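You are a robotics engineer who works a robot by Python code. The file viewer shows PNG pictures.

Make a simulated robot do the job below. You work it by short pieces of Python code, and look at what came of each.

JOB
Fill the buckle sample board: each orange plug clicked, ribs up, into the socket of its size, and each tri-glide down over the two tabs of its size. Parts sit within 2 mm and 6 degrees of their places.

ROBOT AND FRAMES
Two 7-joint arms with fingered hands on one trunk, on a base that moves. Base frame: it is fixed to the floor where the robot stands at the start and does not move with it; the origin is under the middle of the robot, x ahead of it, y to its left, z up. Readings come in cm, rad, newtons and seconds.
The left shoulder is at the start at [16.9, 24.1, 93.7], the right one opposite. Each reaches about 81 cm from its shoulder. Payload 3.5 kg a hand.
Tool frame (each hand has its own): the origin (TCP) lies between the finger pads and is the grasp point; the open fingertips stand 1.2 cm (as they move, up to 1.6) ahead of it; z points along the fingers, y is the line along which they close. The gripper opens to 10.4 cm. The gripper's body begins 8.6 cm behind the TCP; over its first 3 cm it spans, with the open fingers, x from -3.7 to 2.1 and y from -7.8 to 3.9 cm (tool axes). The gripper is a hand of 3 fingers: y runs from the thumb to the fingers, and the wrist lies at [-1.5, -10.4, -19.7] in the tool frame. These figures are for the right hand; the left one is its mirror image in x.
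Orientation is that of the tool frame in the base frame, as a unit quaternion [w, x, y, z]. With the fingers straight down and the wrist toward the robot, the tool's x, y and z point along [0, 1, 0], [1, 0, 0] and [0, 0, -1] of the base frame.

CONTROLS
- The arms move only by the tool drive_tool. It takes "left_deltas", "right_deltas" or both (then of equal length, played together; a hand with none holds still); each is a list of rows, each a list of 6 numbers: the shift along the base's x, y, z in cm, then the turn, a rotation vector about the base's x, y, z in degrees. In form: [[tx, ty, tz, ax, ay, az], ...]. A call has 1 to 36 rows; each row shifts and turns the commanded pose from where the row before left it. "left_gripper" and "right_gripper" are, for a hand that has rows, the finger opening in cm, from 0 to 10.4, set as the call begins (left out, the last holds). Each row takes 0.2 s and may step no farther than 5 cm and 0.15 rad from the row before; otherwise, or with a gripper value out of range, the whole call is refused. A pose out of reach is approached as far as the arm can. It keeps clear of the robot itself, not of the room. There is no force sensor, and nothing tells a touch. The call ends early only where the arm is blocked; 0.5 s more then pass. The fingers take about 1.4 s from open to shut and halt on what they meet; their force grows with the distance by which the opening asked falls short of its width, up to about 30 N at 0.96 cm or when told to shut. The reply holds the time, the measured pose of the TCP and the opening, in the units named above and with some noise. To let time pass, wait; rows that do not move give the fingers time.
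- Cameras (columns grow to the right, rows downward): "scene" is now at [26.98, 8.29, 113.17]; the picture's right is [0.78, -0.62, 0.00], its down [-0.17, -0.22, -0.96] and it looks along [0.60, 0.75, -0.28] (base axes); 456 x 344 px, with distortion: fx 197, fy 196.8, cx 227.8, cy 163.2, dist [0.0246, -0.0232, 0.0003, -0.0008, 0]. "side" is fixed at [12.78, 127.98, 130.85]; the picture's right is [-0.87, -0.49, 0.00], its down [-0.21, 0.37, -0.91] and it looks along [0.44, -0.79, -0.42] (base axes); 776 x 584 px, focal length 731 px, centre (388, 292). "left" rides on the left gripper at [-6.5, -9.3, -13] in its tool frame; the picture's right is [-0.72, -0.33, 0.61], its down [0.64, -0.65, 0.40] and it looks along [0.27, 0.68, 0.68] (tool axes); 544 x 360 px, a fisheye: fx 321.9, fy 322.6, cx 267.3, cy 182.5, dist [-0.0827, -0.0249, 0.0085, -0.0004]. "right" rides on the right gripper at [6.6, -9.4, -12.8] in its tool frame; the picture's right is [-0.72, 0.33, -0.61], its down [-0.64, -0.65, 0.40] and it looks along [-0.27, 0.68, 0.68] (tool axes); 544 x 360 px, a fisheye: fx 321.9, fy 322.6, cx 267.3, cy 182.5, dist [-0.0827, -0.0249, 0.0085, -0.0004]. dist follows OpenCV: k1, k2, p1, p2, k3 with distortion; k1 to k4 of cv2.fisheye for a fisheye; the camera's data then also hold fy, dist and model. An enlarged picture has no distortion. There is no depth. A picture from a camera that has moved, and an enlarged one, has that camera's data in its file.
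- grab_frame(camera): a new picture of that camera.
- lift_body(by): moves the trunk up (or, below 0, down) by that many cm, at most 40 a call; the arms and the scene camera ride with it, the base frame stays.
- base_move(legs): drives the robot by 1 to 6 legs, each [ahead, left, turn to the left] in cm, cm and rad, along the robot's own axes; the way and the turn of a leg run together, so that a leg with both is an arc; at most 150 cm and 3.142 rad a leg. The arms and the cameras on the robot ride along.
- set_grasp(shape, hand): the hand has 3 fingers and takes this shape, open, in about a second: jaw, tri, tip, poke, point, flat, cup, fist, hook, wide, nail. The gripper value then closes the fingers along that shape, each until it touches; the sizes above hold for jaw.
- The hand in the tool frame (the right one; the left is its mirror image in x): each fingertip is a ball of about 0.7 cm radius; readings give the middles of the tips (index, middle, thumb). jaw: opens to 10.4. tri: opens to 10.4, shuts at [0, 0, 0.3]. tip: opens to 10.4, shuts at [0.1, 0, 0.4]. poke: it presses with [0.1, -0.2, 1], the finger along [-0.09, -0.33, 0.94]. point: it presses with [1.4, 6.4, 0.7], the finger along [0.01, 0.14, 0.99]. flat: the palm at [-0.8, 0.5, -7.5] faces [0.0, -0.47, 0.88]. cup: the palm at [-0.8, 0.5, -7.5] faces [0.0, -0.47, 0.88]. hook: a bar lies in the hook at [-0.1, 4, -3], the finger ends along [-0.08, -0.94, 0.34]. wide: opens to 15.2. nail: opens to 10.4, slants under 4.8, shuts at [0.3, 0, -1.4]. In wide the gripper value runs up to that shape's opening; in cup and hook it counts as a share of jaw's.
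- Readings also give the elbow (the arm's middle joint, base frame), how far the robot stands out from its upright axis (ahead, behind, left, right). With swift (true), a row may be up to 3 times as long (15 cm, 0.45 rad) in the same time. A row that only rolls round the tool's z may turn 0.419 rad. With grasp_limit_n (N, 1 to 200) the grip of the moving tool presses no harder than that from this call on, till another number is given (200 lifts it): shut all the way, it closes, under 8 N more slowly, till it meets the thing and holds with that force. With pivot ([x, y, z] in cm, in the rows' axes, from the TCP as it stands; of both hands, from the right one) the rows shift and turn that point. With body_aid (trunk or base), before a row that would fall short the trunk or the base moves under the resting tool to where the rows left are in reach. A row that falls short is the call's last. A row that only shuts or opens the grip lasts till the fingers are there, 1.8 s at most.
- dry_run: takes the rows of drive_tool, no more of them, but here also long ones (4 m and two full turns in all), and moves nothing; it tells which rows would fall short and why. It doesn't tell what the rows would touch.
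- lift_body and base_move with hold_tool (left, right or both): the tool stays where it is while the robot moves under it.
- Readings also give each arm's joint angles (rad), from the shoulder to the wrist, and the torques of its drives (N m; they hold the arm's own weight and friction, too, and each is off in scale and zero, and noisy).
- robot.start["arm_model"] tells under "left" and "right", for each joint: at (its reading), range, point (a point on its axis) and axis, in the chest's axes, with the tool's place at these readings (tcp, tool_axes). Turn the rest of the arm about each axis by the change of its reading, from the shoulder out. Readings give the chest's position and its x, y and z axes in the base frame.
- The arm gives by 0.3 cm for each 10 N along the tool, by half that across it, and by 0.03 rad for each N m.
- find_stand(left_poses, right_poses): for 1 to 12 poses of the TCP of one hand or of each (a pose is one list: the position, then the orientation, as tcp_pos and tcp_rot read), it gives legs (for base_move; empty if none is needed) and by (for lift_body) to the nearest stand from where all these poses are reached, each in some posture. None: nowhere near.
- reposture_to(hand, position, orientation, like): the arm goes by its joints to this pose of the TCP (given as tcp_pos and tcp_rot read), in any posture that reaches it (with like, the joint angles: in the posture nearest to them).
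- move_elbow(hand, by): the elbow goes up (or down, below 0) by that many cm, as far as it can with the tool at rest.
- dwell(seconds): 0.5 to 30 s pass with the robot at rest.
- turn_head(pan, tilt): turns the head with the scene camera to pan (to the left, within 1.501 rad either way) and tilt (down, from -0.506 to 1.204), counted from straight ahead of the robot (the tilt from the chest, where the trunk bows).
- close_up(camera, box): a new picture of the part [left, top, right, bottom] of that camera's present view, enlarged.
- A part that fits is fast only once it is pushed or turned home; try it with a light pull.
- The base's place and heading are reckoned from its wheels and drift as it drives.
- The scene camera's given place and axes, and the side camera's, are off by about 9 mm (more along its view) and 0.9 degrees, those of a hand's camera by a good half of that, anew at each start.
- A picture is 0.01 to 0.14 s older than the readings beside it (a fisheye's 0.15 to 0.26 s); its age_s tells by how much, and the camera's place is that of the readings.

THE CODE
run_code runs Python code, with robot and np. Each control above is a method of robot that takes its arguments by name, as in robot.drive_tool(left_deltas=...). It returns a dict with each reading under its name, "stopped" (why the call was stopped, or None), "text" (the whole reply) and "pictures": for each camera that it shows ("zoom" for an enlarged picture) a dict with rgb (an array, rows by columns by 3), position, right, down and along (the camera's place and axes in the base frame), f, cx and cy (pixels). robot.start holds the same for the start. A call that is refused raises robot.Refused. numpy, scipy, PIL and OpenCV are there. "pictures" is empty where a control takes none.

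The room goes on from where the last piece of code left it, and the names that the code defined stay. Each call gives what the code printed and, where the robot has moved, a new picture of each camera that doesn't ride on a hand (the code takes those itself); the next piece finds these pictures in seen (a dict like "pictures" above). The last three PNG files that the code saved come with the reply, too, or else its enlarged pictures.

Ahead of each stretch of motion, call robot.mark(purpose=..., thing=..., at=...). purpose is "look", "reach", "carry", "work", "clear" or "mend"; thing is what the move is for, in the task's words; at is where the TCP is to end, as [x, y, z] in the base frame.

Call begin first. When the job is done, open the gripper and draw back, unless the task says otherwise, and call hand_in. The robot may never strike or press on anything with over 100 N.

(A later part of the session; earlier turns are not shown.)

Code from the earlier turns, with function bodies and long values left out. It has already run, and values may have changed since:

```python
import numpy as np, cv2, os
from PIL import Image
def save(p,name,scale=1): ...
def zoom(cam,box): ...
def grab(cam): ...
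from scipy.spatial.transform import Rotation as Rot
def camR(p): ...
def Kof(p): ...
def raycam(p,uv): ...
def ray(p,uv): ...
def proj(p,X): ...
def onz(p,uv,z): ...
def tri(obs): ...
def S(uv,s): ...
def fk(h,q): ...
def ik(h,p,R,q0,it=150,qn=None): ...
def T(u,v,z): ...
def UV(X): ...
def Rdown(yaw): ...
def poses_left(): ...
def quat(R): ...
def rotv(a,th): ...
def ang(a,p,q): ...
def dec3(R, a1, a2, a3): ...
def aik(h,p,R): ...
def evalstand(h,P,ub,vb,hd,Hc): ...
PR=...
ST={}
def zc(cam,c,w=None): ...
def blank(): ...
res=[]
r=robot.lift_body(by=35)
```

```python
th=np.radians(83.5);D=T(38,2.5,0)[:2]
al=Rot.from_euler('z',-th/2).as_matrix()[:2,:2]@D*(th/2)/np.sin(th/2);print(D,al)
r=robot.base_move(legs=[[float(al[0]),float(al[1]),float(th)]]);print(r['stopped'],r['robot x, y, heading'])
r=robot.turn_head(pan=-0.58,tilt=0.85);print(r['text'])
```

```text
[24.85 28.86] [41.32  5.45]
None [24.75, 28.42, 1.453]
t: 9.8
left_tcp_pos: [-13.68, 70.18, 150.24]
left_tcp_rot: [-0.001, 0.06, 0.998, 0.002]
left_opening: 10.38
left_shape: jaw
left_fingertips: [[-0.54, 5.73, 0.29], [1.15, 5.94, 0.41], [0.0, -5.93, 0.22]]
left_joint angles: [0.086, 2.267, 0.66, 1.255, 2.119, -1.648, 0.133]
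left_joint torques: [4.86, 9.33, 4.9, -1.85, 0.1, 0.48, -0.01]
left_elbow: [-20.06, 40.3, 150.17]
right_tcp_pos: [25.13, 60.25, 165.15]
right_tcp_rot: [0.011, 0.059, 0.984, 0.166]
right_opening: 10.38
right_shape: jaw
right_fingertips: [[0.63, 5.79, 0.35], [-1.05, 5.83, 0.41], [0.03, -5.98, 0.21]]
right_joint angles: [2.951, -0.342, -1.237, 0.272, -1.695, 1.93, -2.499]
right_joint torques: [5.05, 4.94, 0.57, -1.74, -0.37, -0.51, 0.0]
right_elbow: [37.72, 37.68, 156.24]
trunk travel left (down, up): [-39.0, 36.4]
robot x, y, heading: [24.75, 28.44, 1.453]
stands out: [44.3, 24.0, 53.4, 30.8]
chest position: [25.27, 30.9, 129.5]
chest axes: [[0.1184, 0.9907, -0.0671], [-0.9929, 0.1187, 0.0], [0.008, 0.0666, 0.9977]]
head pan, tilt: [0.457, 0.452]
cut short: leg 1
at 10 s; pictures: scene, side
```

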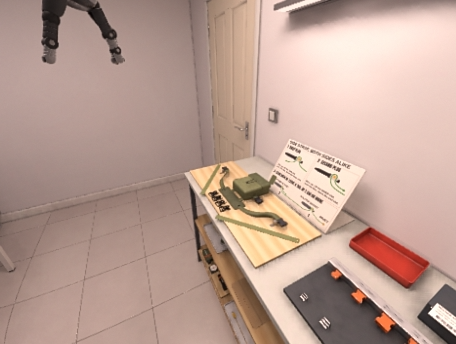

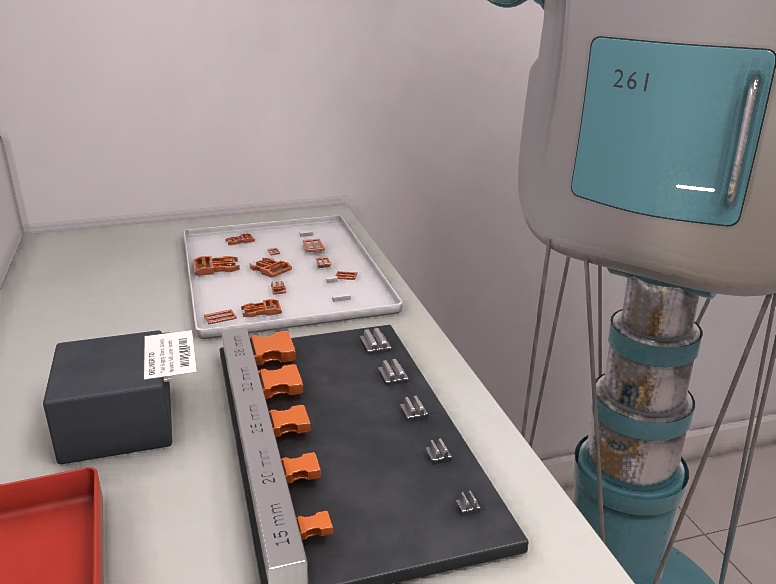

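```python
LAST=r
def chest(r): return np.array(r['chest position']),np.array(r['chest axes']).T
def sols(p,R,r=None,h='right'):
    c,Rc=chest(r or LAST);o=aik(h,Rc.T@(p-c),Rc.T@R)
    if o is None:return None
    Q,El,M,d,W=o;return Q,UV(El@Rc.T+c),M,d
c,Rc=chest(LAST);print(UV(c),UV(c+Rc@[2,-24.05,0]))
pp,RR,_,_=fk('right',LAST['right_joint angles']);print(c+Rc@pp,LAST['right_tcp_pos'])
for k in ['p25','p20','p32','p15','p38','s15','s38a','t15b','t38b','g15']:
    u,v,z,yaw=PR[k];Q,E,M,d=sols(T(u,v,z),Rdown(45.5+yaw));print(k,round(d))
    idx=[i for i in range(len(M)) if M[i]>0.1 and E[i,2]>100 and i%5==0 and E[i,2]<130 and Q[i,2]<0.6]
    for i in idx:print('   ',Q[i],E[i],round(M[i],2))
```

```text
[ 39.75   3.63 129.5 ] [ 56.03 -14.18 129.37]
[ 25.19  60.32 165.08] [25.13, 60.25, 165.15]
p25 43
    [ 0.64  1.47 -1.33  1.68 -0.87  0.47  1.76] [ 77.15 -35.45 124.95] 0.83
    [-0.26  1.27 -0.19  1.68 -1.29  0.71  1.98] [ 73.3  -37.05 119.54] 0.83
    [-0.29  1.02  0.08  1.68 -1.55  0.97  2.04] [ 69.66 -36.32 113.8 ] 0.83
    [-0.22  0.78  0.27  1.68 -1.76  1.24  2.01] [ 66.67 -33.33 108.43] 0.77
    [-0.11  0.54  0.45  1.68 -1.97  1.5   1.94] [ 64.69 -28.44 104.08] 0.51
    [ 0.64  1.47 -1.33  1.68  2.27 -0.47 -1.39] [ 77.15 -35.45 124.95] 0.59
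    [-0.26  1.27 -0.19  1.68  1.85 -0.71 -1.16] [ 73.3  -37.05 119.54] 0.83
    [-0.29  1.02  0.08  1.68  1.59 -0.97 -1.1 ] [ 69.66 -36.32 113.8 ] 0.83
    [-0.22  0.78  0.27  1.68  1.38 -1.24 -1.13] [ 66.67 -33.33 108.43] 0.77
    [-0.11  0.54  0.45  1.68  1.17 -1.5  -1.21] [ 64.69 -28.44 104.08] 0.51
p20 54
    [ 2.69  2.21 -2.43  0.95 -1.45  1.54  1.2 ] [ 66.55 -38.08 114.  ] 0.13
    [ 2.86  2.32 -2.25  0.95 -1.76  1.71  1.2 ] [ 66.79 -35.81 111.09] 0.11
    [ 2.69  2.21 -2.43  0.95  1.69 -1.54 -1.94] [ 66.55 -38.08 114.  ] 0.13
    [ 2.86  2.32 -2.25  0.95  1.38 -1.71 -1.94] [ 66.79 -35.81 111.09] 0.11
    [-0.93  1.5  -0.12  0.95 -0.07  1.11  0.74] [ 73.89 -38.35 125.56] 0.22
    [-0.9   1.34  0.17  0.95 -0.45  1.15  0.92] [ 71.19 -39.74 123.45] 0.25
    [-0.77  1.2   0.36  0.95 -0.81  1.25  1.06] [ 68.89 -40.17 120.58] 0.38
    [-0.62  1.06  0.53  0.95 -1.14  1.38  1.16] [ 67.28 -39.59 117.3 ] 0.54
    [-0.9   1.34  0.17  0.95  2.69 -1.15 -2.22] [ 71.19 -39.74 123.45] 0.17
    [-0.77  1.2   0.36  0.95  2.33 -1.25 -2.08] [ 68.89 -40.17 120.58] 0.38
    [-0.62  1.06  0.53  0.95  2.   -1.38 -1.98] [ 67.28 -39.59 117.3 ] 0.54
p32 38
    [ 1.56  1.91 -2.42  1.93  0.21 -0.12  1.08] [ 67.23 -42.29 127.88] 0.14
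p15 32
    [ 1.17  1.52 -2.09  2.17  0.06 -1.02  2.1 ] [ 76.71 -36.11 126.26] 0.34
    [-0.67  1.29 -0.08  2.17  0.1  -1.05  1.73] [ 70.85 -39.28 121.11] 0.34
    [-0.66  0.99  0.1   2.17  0.13 -1.09  1.37] [ 64.69 -39.61 115.37] 0.34
    [-0.59  0.7   0.23  2.17  0.15 -1.13  1.02] [ 58.99 -37.05 109.72] 0.34
    [-0.49  0.41  0.36  2.17  0.14 -1.18  0.68] [ 54.43 -31.92 104.85] 0.34
    [-0.36  0.14  0.5   2.17  0.12 -1.22  0.34] [ 51.55 -24.82 101.35] 0.34
p38 47
    [ 1.63  1.23 -2.44  1.48 -1.89  1.25 -0.47] [ 82.33 -29.06 127.08] 0.13
    [ 0.89  1.32 -1.46  1.48 -2.12  1.47 -0.57] [ 79.55 -32.07 122.67] 0.54
    [ 0.25  1.2  -0.58  1.48 -2.37  1.66 -0.72] [ 76.53 -33.12 117.57] 0.35
    [ 0.08  0.99 -0.16  1.48 -2.66  1.8  -0.92] [ 73.62 -32.08 112.39] 0.21
    [ 0.24  0.34  0.56  1.48  2.67  1.8  -1.65] [ 68.8  -18.83 102.29] 0.2
    [ 1.63  1.23 -2.44  1.48  1.25 -1.25  2.68] [ 82.33 -29.06 127.08] 0.13
    [ 0.89  1.32 -1.46  1.48  1.02 -1.47  2.57] [ 79.55 -32.07 122.67] 0.43
    [ 0.25  1.2  -0.58  1.48  0.77 -1.66  2.42] [ 76.53 -33.12 117.57] 0.35
    [ 0.08  0.99 -0.16  1.48  0.49 -1.8   2.22] [ 73.62 -32.08 112.39] 0.21
    [ 0.07  0.76  0.12  1.48  0.17 -1.88  1.98] [ 71.18 -29.08 107.77] 0.13
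    [ 0.13  0.54  0.34  1.48 -0.16 -1.88  1.73] [ 69.51 -24.48 104.26] 0.13
    [ 0.24  0.34  0.56  1.48 -0.47 -1.8   1.49] [ 68.8  -18.83 102.29] 0.2
s15 55
    [ 1.49  0.21 -2.19  0.91 -0.82  0.38  2.52] [ 81.76   0.58 123.19] 0.38
    [ 1.35  0.27 -1.84  0.91 -1.3   0.52  2.7 ] [ 81.83  -1.22 120.17] 0.3
    [ 1.2   0.29 -1.48  0.91 -1.63  0.67  2.73] [ 80.96  -2.28 116.92] 0.27
    [ 1.05  0.25 -1.12  0.91 -1.91  0.83  2.68] [ 79.26  -2.45 113.84] 0.32
    [ 0.93  0.16 -0.78  0.91 -2.16  0.97  2.59] [ 76.92  -1.72 111.3 ] 0.41
    [ 0.84  0.04 -0.46  0.91 -2.41  1.09  2.47] [ 74.24  -0.18 109.61] 0.45
    [ 0.8  -0.1  -0.14  0.91 -2.66  1.18  2.32] [ 71.54   1.99 108.96] 0.2
    [ 1.49  0.21 -2.19  0.91  2.32 -0.38 -0.62] [ 81.76   0.58 123.19] 0.38
    [ 1.35  0.27 -1.84  0.91  1.84 -0.52 -0.44] [ 81.83  -1.22 120.17] 0.68
    [ 1.2   0.29 -1.48  0.91  1.51 -0.67 -0.41] [ 80.96  -2.28 116.92] 0.69
    [ 1.05  0.25 -1.12  0.91  1.23 -0.83 -0.46] [ 79.26  -2.45 113.84] 0.65
    [ 0.93  0.16 -0.78  0.91  0.98 -0.97 -0.55] [ 76.92  -1.72 111.3 ] 0.56
    [ 0.84  0.04 -0.46  0.91  0.73 -1.09 -0.67] [ 74.24  -0.18 109.61] 0.45
    [ 0.8  -0.1  -0.14  0.91  0.48 -1.18 -0.82] [ 71.54   1.99 108.96] 0.3
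    [ 0.8  -0.24  0.18  0.91  0.22 -1.23 -0.98] [ 69.14   4.52 109.45] 0.16
s38a 34
    [ 1.41  1.24 -2.12  2.1  -2.35  0.34 -2.8 ] [ 82.08 -29.06 125.1 ] 0.2
    [ 0.02  1.02 -0.43  2.1  -2.09  0.86  2.82] [ 72.75 -32.98 112.49] 0.18
    [-0.11  0.74 -0.14  2.1  -2.14  1.13  2.63] [ 67.33 -30.83 106.71] 0.38
    [-0.13  0.45  0.06  2.1  -2.24  1.38  2.44] [ 62.26 -26.16 102.24] 0.41
    [ 1.41  1.24 -2.12  2.1   0.8  -0.34  0.34] [ 82.08 -29.06 125.1 ] 0.41
    [ 0.48  1.24 -1.05  2.1   1.02 -0.59 -0.08] [ 77.87 -32.37 118.88] 0.41
    [ 0.02  1.02 -0.43  2.1   1.05 -0.86 -0.32] [ 72.75 -32.98 112.49] 0.41
    [-0.11  0.74 -0.14  2.1   1.   -1.13 -0.52] [ 67.33 -30.83 106.71] 0.41
    [-0.13  0.45  0.06  2.1   0.9  -1.38 -0.71] [ 62.26 -26.16 102.24] 0.41
t15b 53
    [ 1.46 -0.18 -2.24  1.07 -2.05  1.25 -0.92] [ 73.98   9.24 122.46] 0.22
    [ 1.31 -0.09 -1.95  1.07 -2.32  1.4  -1.03] [ 74.77   7.16 118.82] 0.31
    [ 1.15 -0.05 -1.66  1.07 -2.6   1.52 -1.17] [ 74.13   5.4  114.98] 0.26
    [ 1.46 -0.18 -2.24  1.07  1.09 -1.25  2.22] [ 73.98   9.24 122.46] 0.22
    [ 1.31 -0.09 -1.95  1.07  0.82 -1.4   2.11] [ 74.77   7.16 118.82] 0.31
    [ 1.15 -0.05 -1.66  1.07  0.54 -1.52  1.97] [ 74.13   5.4  114.98] 0.35
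    [ 0.98 -0.06 -1.37  1.07  0.25 -1.59  1.8 ] [ 72.13   4.17 111.41] 0.34
    [ 0.81 -0.12 -1.08  1.07 -0.06 -1.61  1.61] [ 69.01   3.61 108.55] 0.28
    [ 0.68 -0.22 -0.79  1.07 -0.36 -1.57  1.43] [ 65.15   3.79 106.74] 0.18
t38b 32
    [ 1.41  0.66 -2.35  2.17 -2.73  1.53 -0.53] [ 85.33 -12.91 121.76] 0.13
    [-0.18  0.27 -0.37  2.17  2.73  1.53 -2.08] [ 56.72 -22.53 100.25] 0.14
    [ 1.41  0.66 -2.35  2.17  0.41 -1.53  2.61] [ 85.33 -12.91 121.76] 0.21
    [ 1.07  0.82 -1.94  2.17  0.26 -1.64  2.31] [ 83.02 -19.02 116.47] 0.35
    [ 0.63  0.86 -1.42  2.17  0.09 -1.69  1.99] [ 78.34 -23.43 111.07] 0.32
    [ 0.23  0.74 -0.95  2.17 -0.09 -1.69  1.67] [ 71.85 -25.61 106.19] 0.32
    [-0.03  0.53 -0.61  2.17 -0.27 -1.63  1.36] [ 64.34 -25.3  102.44] 0.35
    [-0.18  0.27 -0.37  2.17 -0.41 -1.53  1.06] [ 56.72 -22.53 100.25] 0.35
g15 37
    [ 1.25  1.86 -2.36  1.97 -0.34 -0.57  2.26] [ 68.65 -41.72 129.94] 0.21
at 10 s; pictures: none, as the robot has not moved
```

```python
def fl(x): return [float(v) for v in x]
p=T(89.5,-10.2,98);R=Rdown(45.5+92)
Q,E,M,d=sols(p,R)
i=np.argmin(np.linalg.norm(Q-np.array([0.1,1.0,-0.1,1.7,1.6,-1.1,-1.1]),axis=1));print(Q[i],E[i],M[i])
robot.mark(purpose='reach',thing='25 mm plug',at=fl(T(90,-10.2,87)))
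r=robot.reposture_to(hand='right',position=fl(p),orientation=fl(quat(R)),like=fl(Q[i]));print(r['text'])
r=robot.turn_head(pan=-0.58,tilt=0.85);print(r['stopped'],r['head pan, tilt']);LAST=r
save(grab('right'),'a.png',2)
```

```text
[-0.35  1.    0.47  1.93  1.58 -1.32 -0.9 ] [ 69.05 -37.17 114.53] 0.5813104962852422
t: 16.6
left_tcp_pos: [-13.64, 70.07, 150.23]
left_tcp_rot: [-0.001, 0.06, 0.998, 0.002]
left_opening: 10.38
left_shape: jaw
left_fingertips: [[-0.54, 5.73, 0.29], [1.15, 5.94, 0.41], [0.0, -5.93, 0.22]]
left_joint angles: [0.087, 2.265, 0.658, 1.257, 2.117, -1.648, 0.134]
left_joint torques: [4.83, 9.89, 4.8, -2.34, 0.1, 0.46, -0.06]
left_elbow: [-19.89, 39.98, 150.3]
right_tcp_pos: [69.98, 56.73, 98.04]
right_tcp_rot: [0.0, -0.401, 0.916, 0.001]
right_opening: 10.38
right_shape: jaw
right_fingertips: [[0.63, 5.79, 0.35], [-1.05, 5.83, 0.41], [0.03, -5.98, 0.21]]
right_joint angles: [-0.34, 0.984, 0.475, 1.934, 1.566, -1.332, -0.901]
right_joint torques: [3.94, 6.57, 7.1, 2.68, 0.44, 0.29, -0.04]
right_elbow: [74.63, 23.11, 114.1]
trunk travel left (down, up): [-39.0, 36.4]
robot x, y, heading: [24.75, 28.44, 1.453]
stands out: [44.2, 24.0, 53.4, 57.8]
chest position: [25.27, 30.89, 129.54]
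chest axes: [[0.1184, 0.9907, -0.0668], [-0.9929, 0.1187, 0.0], [0.0079, 0.0663, 0.9978]]
head pan, tilt: [0.457, 0.452]
None [-0.579, 0.85]
at 18 s; pictures: scene, side, a.png
```

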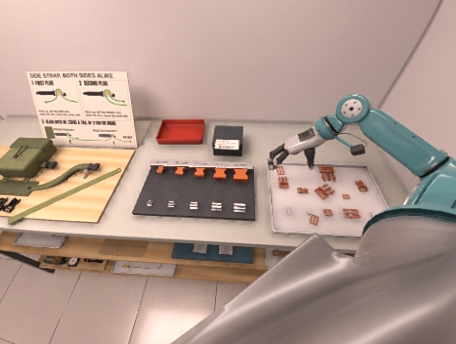

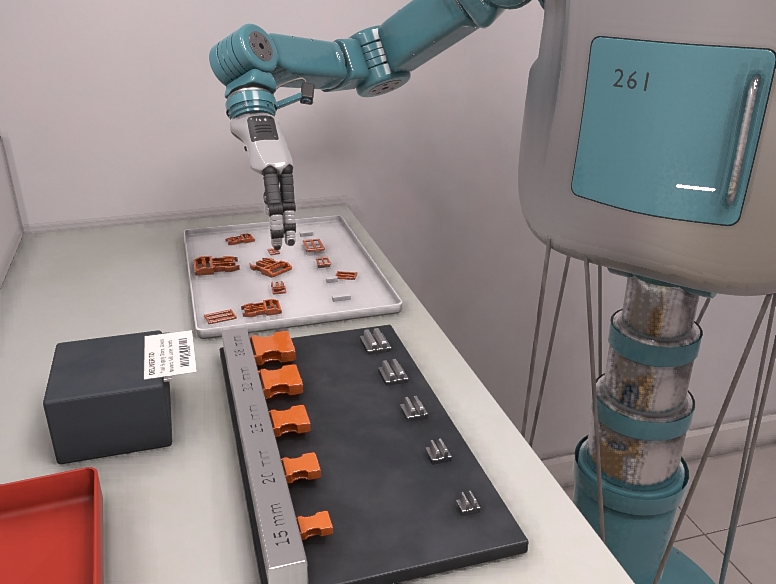

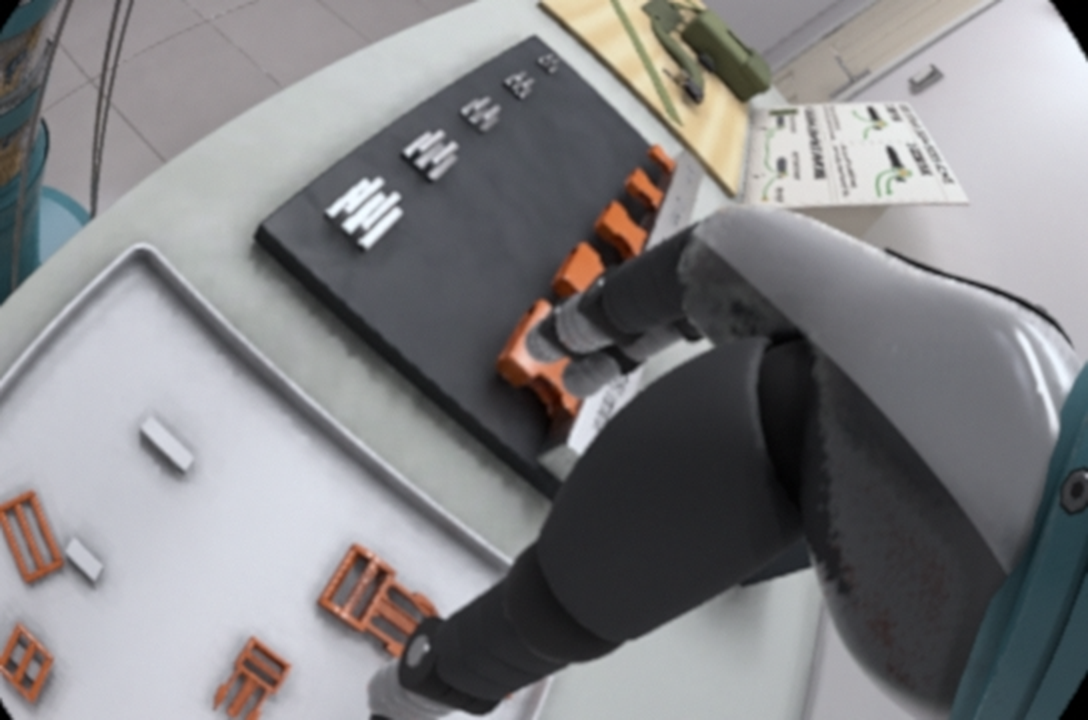

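```python
def rd():
    r=robot.grab_frame(camera='scene');return r
print(rd().keys())
H1={}
H1['b1']=zc('scene',(172,190));H1['b2']=zc('scene',(222,192));H1['t1']=zc('scene',(303,195));H1['t2']=zc('scene',(345,200))
H1['bw']=zoom('scene',[128,140,262,240])
save(H1['bw'],'a.png',2.5);save(H1['t1'],'b.png',2.5);save(H1['t2'],'c.png',2.5)
print(UV(H1['bw']['position']),H1['bw']['f'])
```

```text
dict_keys(['stopped', 'text', 'taken', 'pictures'])
[ 49.7    5.42 143.93] 673.6
at 18 s; pictures: a.png, b.png, c.png
```

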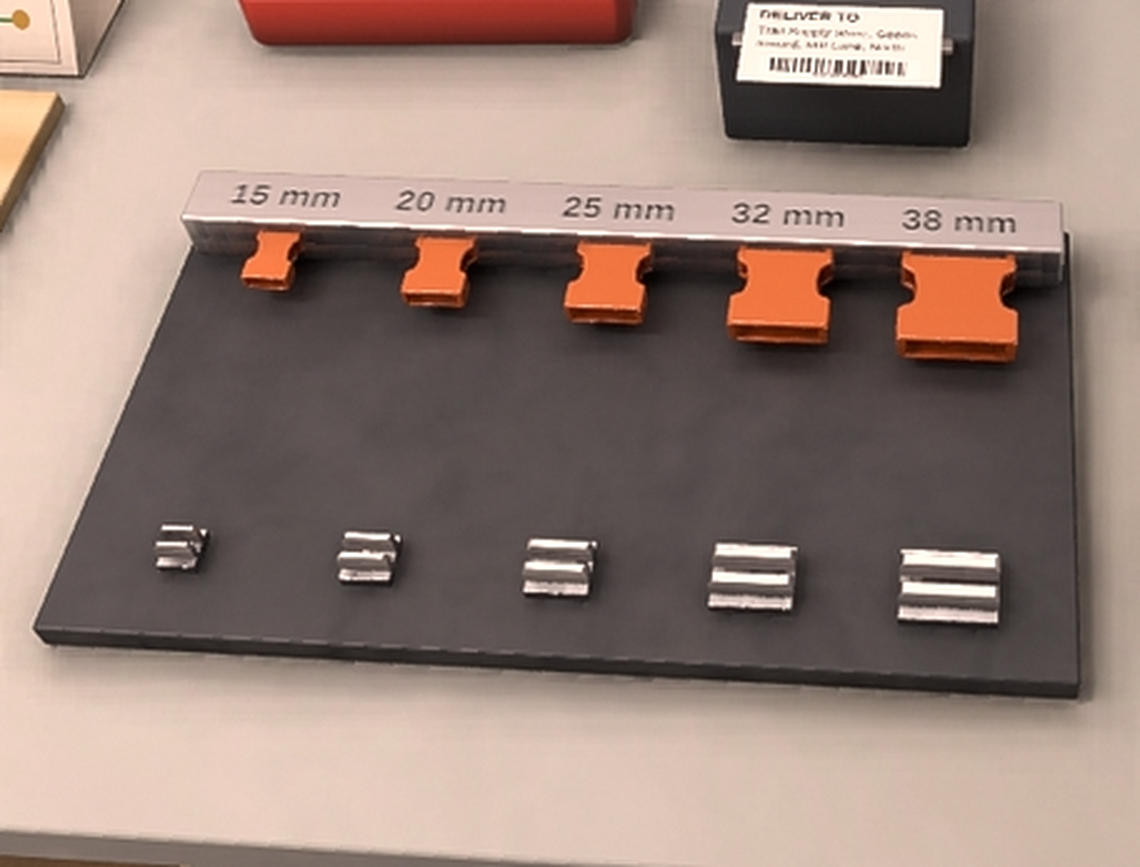

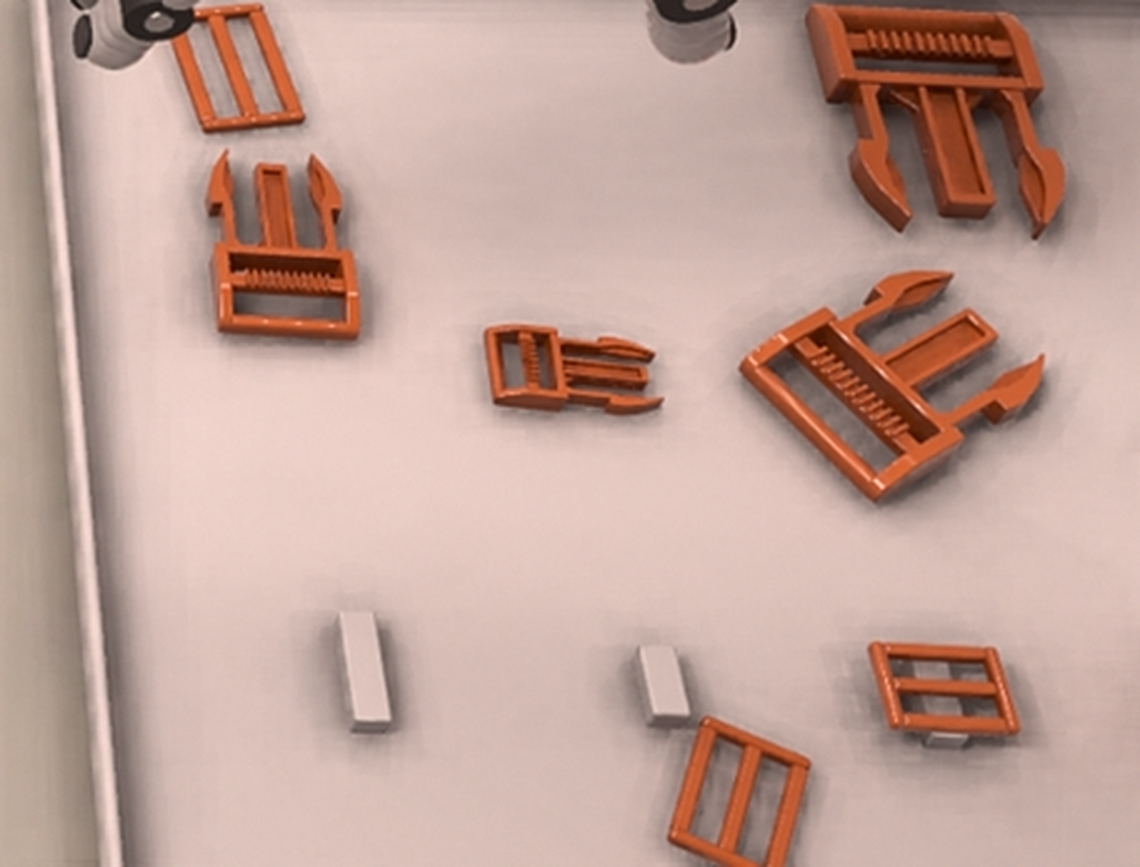

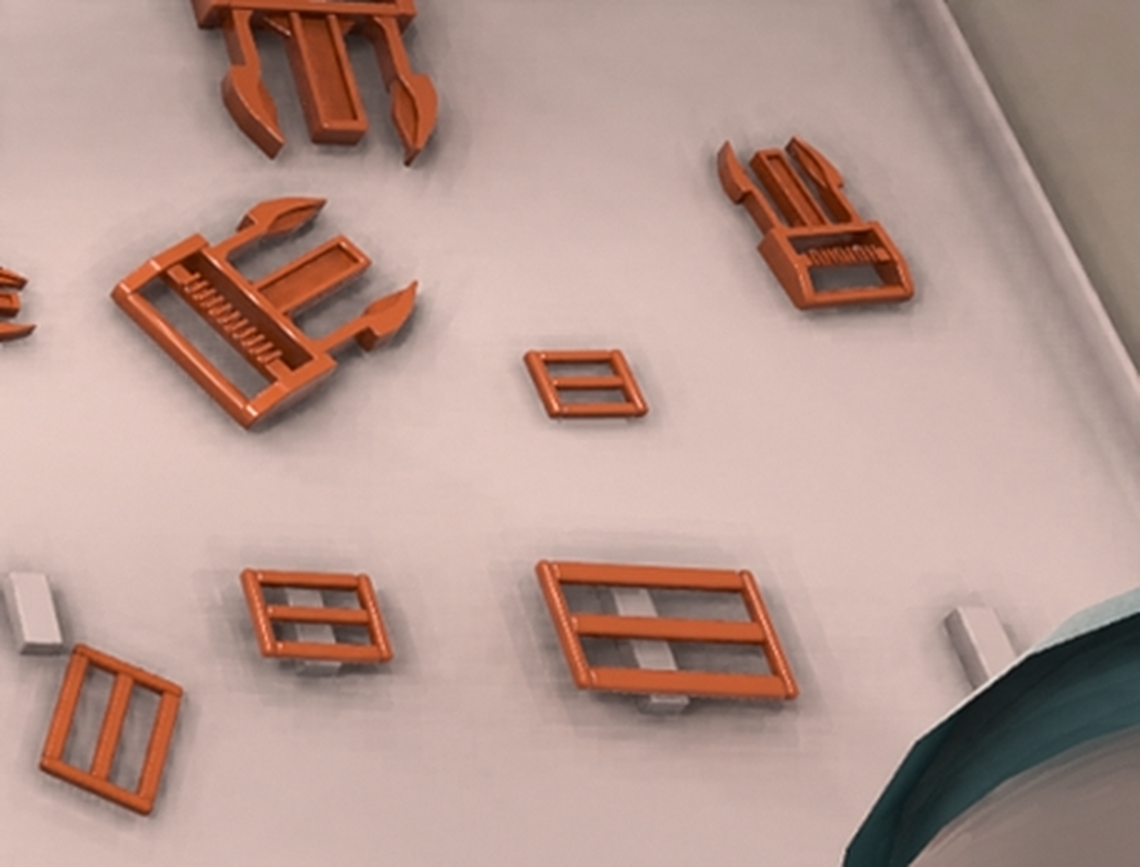

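```python
R1={}
R1['full']=grab('right')
R1['p25']=zc('right',(185,305),100);R1['rest']=zc('right',(60,250),110);R1['tab']=zc('right',(205,85),120)
R1['tip']=zc('right',(285,180),90);R1['th']=zc('right',(205,330),90)
for k in R1:print(k,R1[k]['f'],R1[k]['cx'],R1[k]['cy'],R1[k]['rgb'].shape,R1[k]['position'])
save(R1['p25'],'a.png',2);save(R1['rest'],'b.png',2);save(R1['tab'],'c.png',2)
```

```text
full 321.9 267.3 182.5 (360, 544, 3) [ 72.35  45.43 110.81]
p25 1216.4 651.1 -280.7 (544, 544, 3) [ 72.35  45.43 110.81]
rest 618.4 868.4 56.2 (544, 544, 3) [ 72.35  45.43 110.81]
tab 1147.6 539.9 678.1 (544, 544, 3) [ 72.35  45.43 110.81]
tip 1902.5 163.4 287.1 (544, 544, 3) [ 72.35  45.43 110.81]
th 1363.5 590.1 -382.1 (544, 544, 3) [ 72.35  45.43 110.81]
at 18 s; pictures: a.png, b.png, c.png
```

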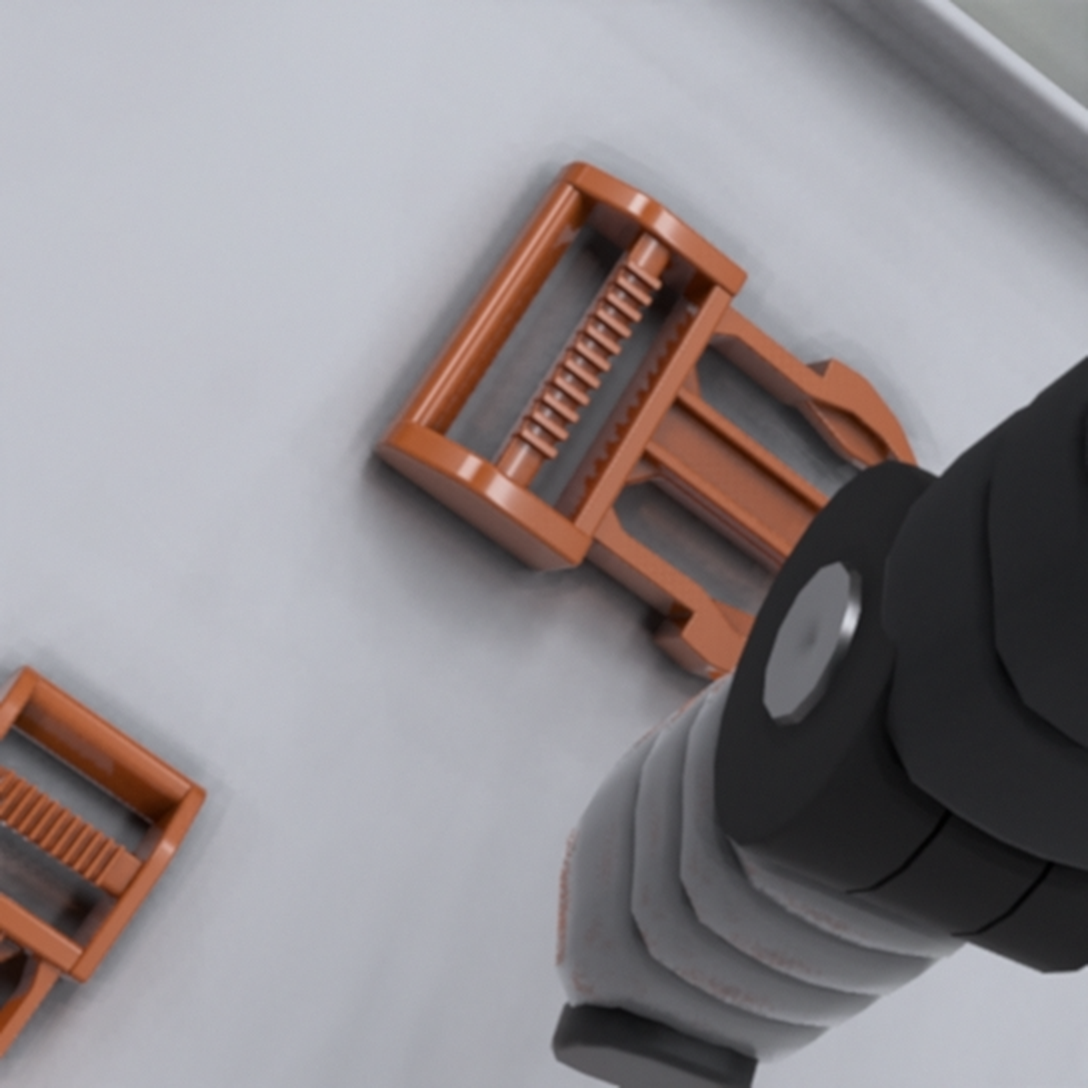

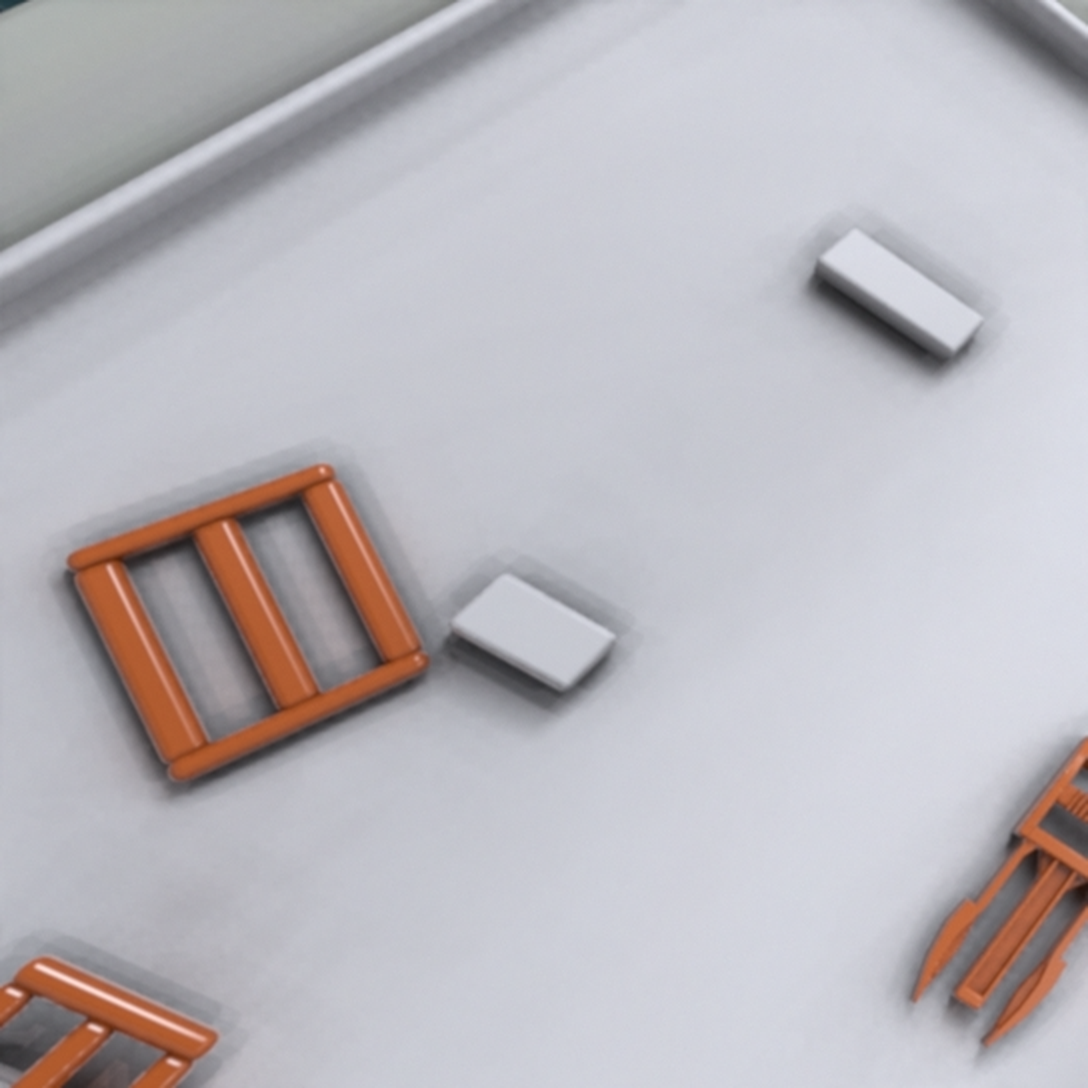

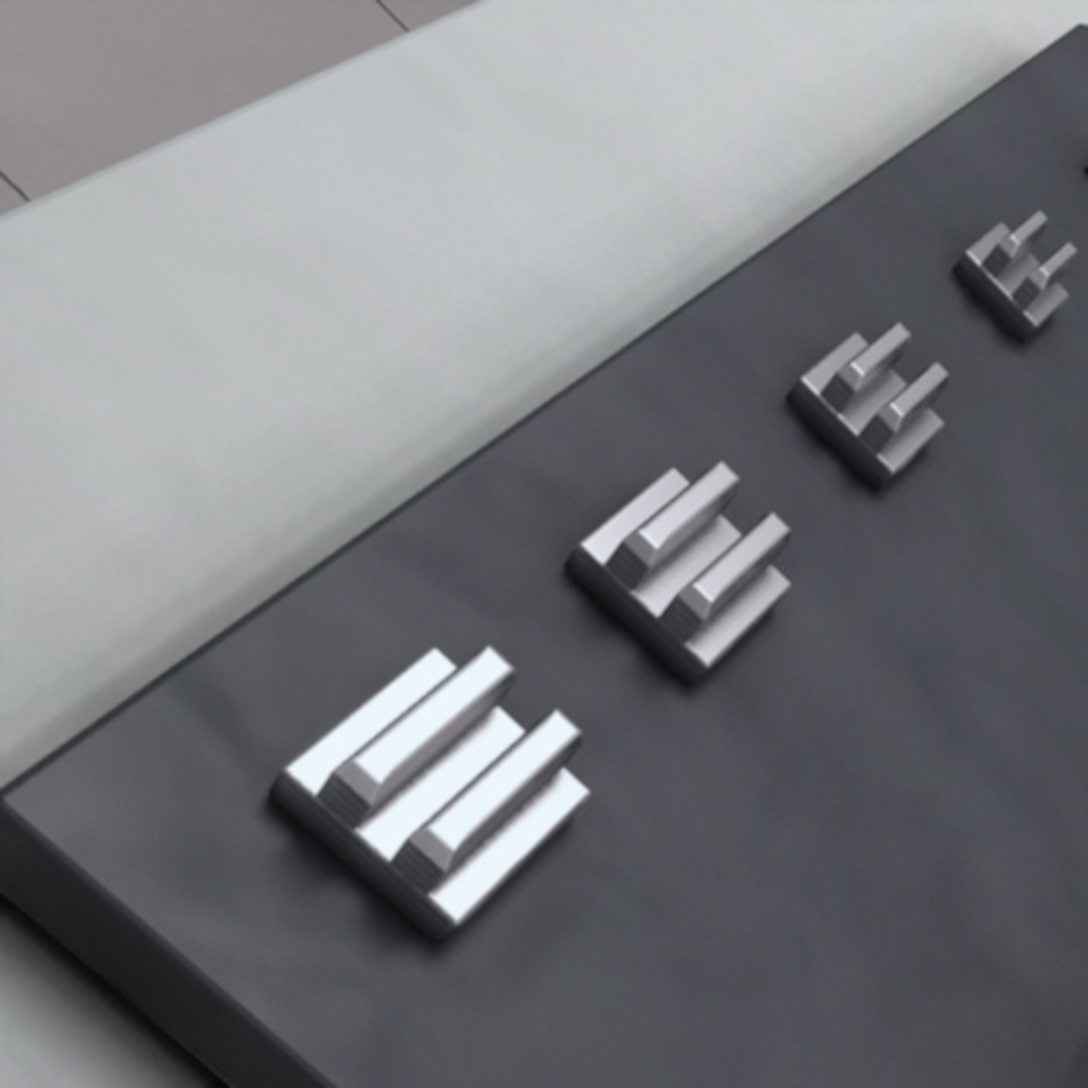

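```python
H1['ft']=zc('scene',(292,160));S1={'ft':zc('side',(283,225))}
save(S1['ft'],'a.png',1.5);save(H1['ft'],'b.png',2.5);save(R1['tip'],'c.png',2)
def tool(r,h='right'):
    q=r[h+'_tcp_rot'];return np.array(r[h+'_tcp_pos'],float),Rot.from_quat([q[1],q[2],q[3],q[0]]).as_matrix()
p,R=tool(LAST);tips=p+np.array(LAST['right_fingertips'])@R.T
print(proj(S1['ft'],tips)*1.5,proj(H1['ft'],tips)*2.5,proj(R1['tip'],tips)*2,proj(R1['p25'],tips)*2)
print(R.T@(R1['tip']['position']-p),(R.T@camR(R1['tip'])).T.round(4).tolist())
for i in range(4):
    g=grab('right');print(g['position'],g['right'].tolist())
```

```text
[[593.67 608.97]
 [474.17 628.04]
 [409.95 340.73]] [[243.35 575.06]
 [233.29 514.54]
 [823.24 569.15]] [[ 547.66  449.75]
 [ 751.79  643.76]
 [-287.42 2727.65]] [[1443.41 -640.97]
 [1573.92 -516.92]
 [ 909.49  815.45]]
[  6.73  -9.4  -12.77] [[-0.7173, 0.3244, -0.6168], [-0.6419, -0.6518, 0.4038], [-0.271, 0.6855, 0.6758]]
[ 72.35  45.43 110.81] [0.2494, 0.7476, 0.6157]
[ 72.35  45.43 110.81] [0.2494, 0.7476, 0.6157]
[ 72.35  45.43 110.81] [0.2494, 0.7476, 0.6157]
[ 72.35  45.43 110.81] [0.2494, 0.7476, 0.6157]
at 18 s; pictures: a.png, b.png, c.png
```

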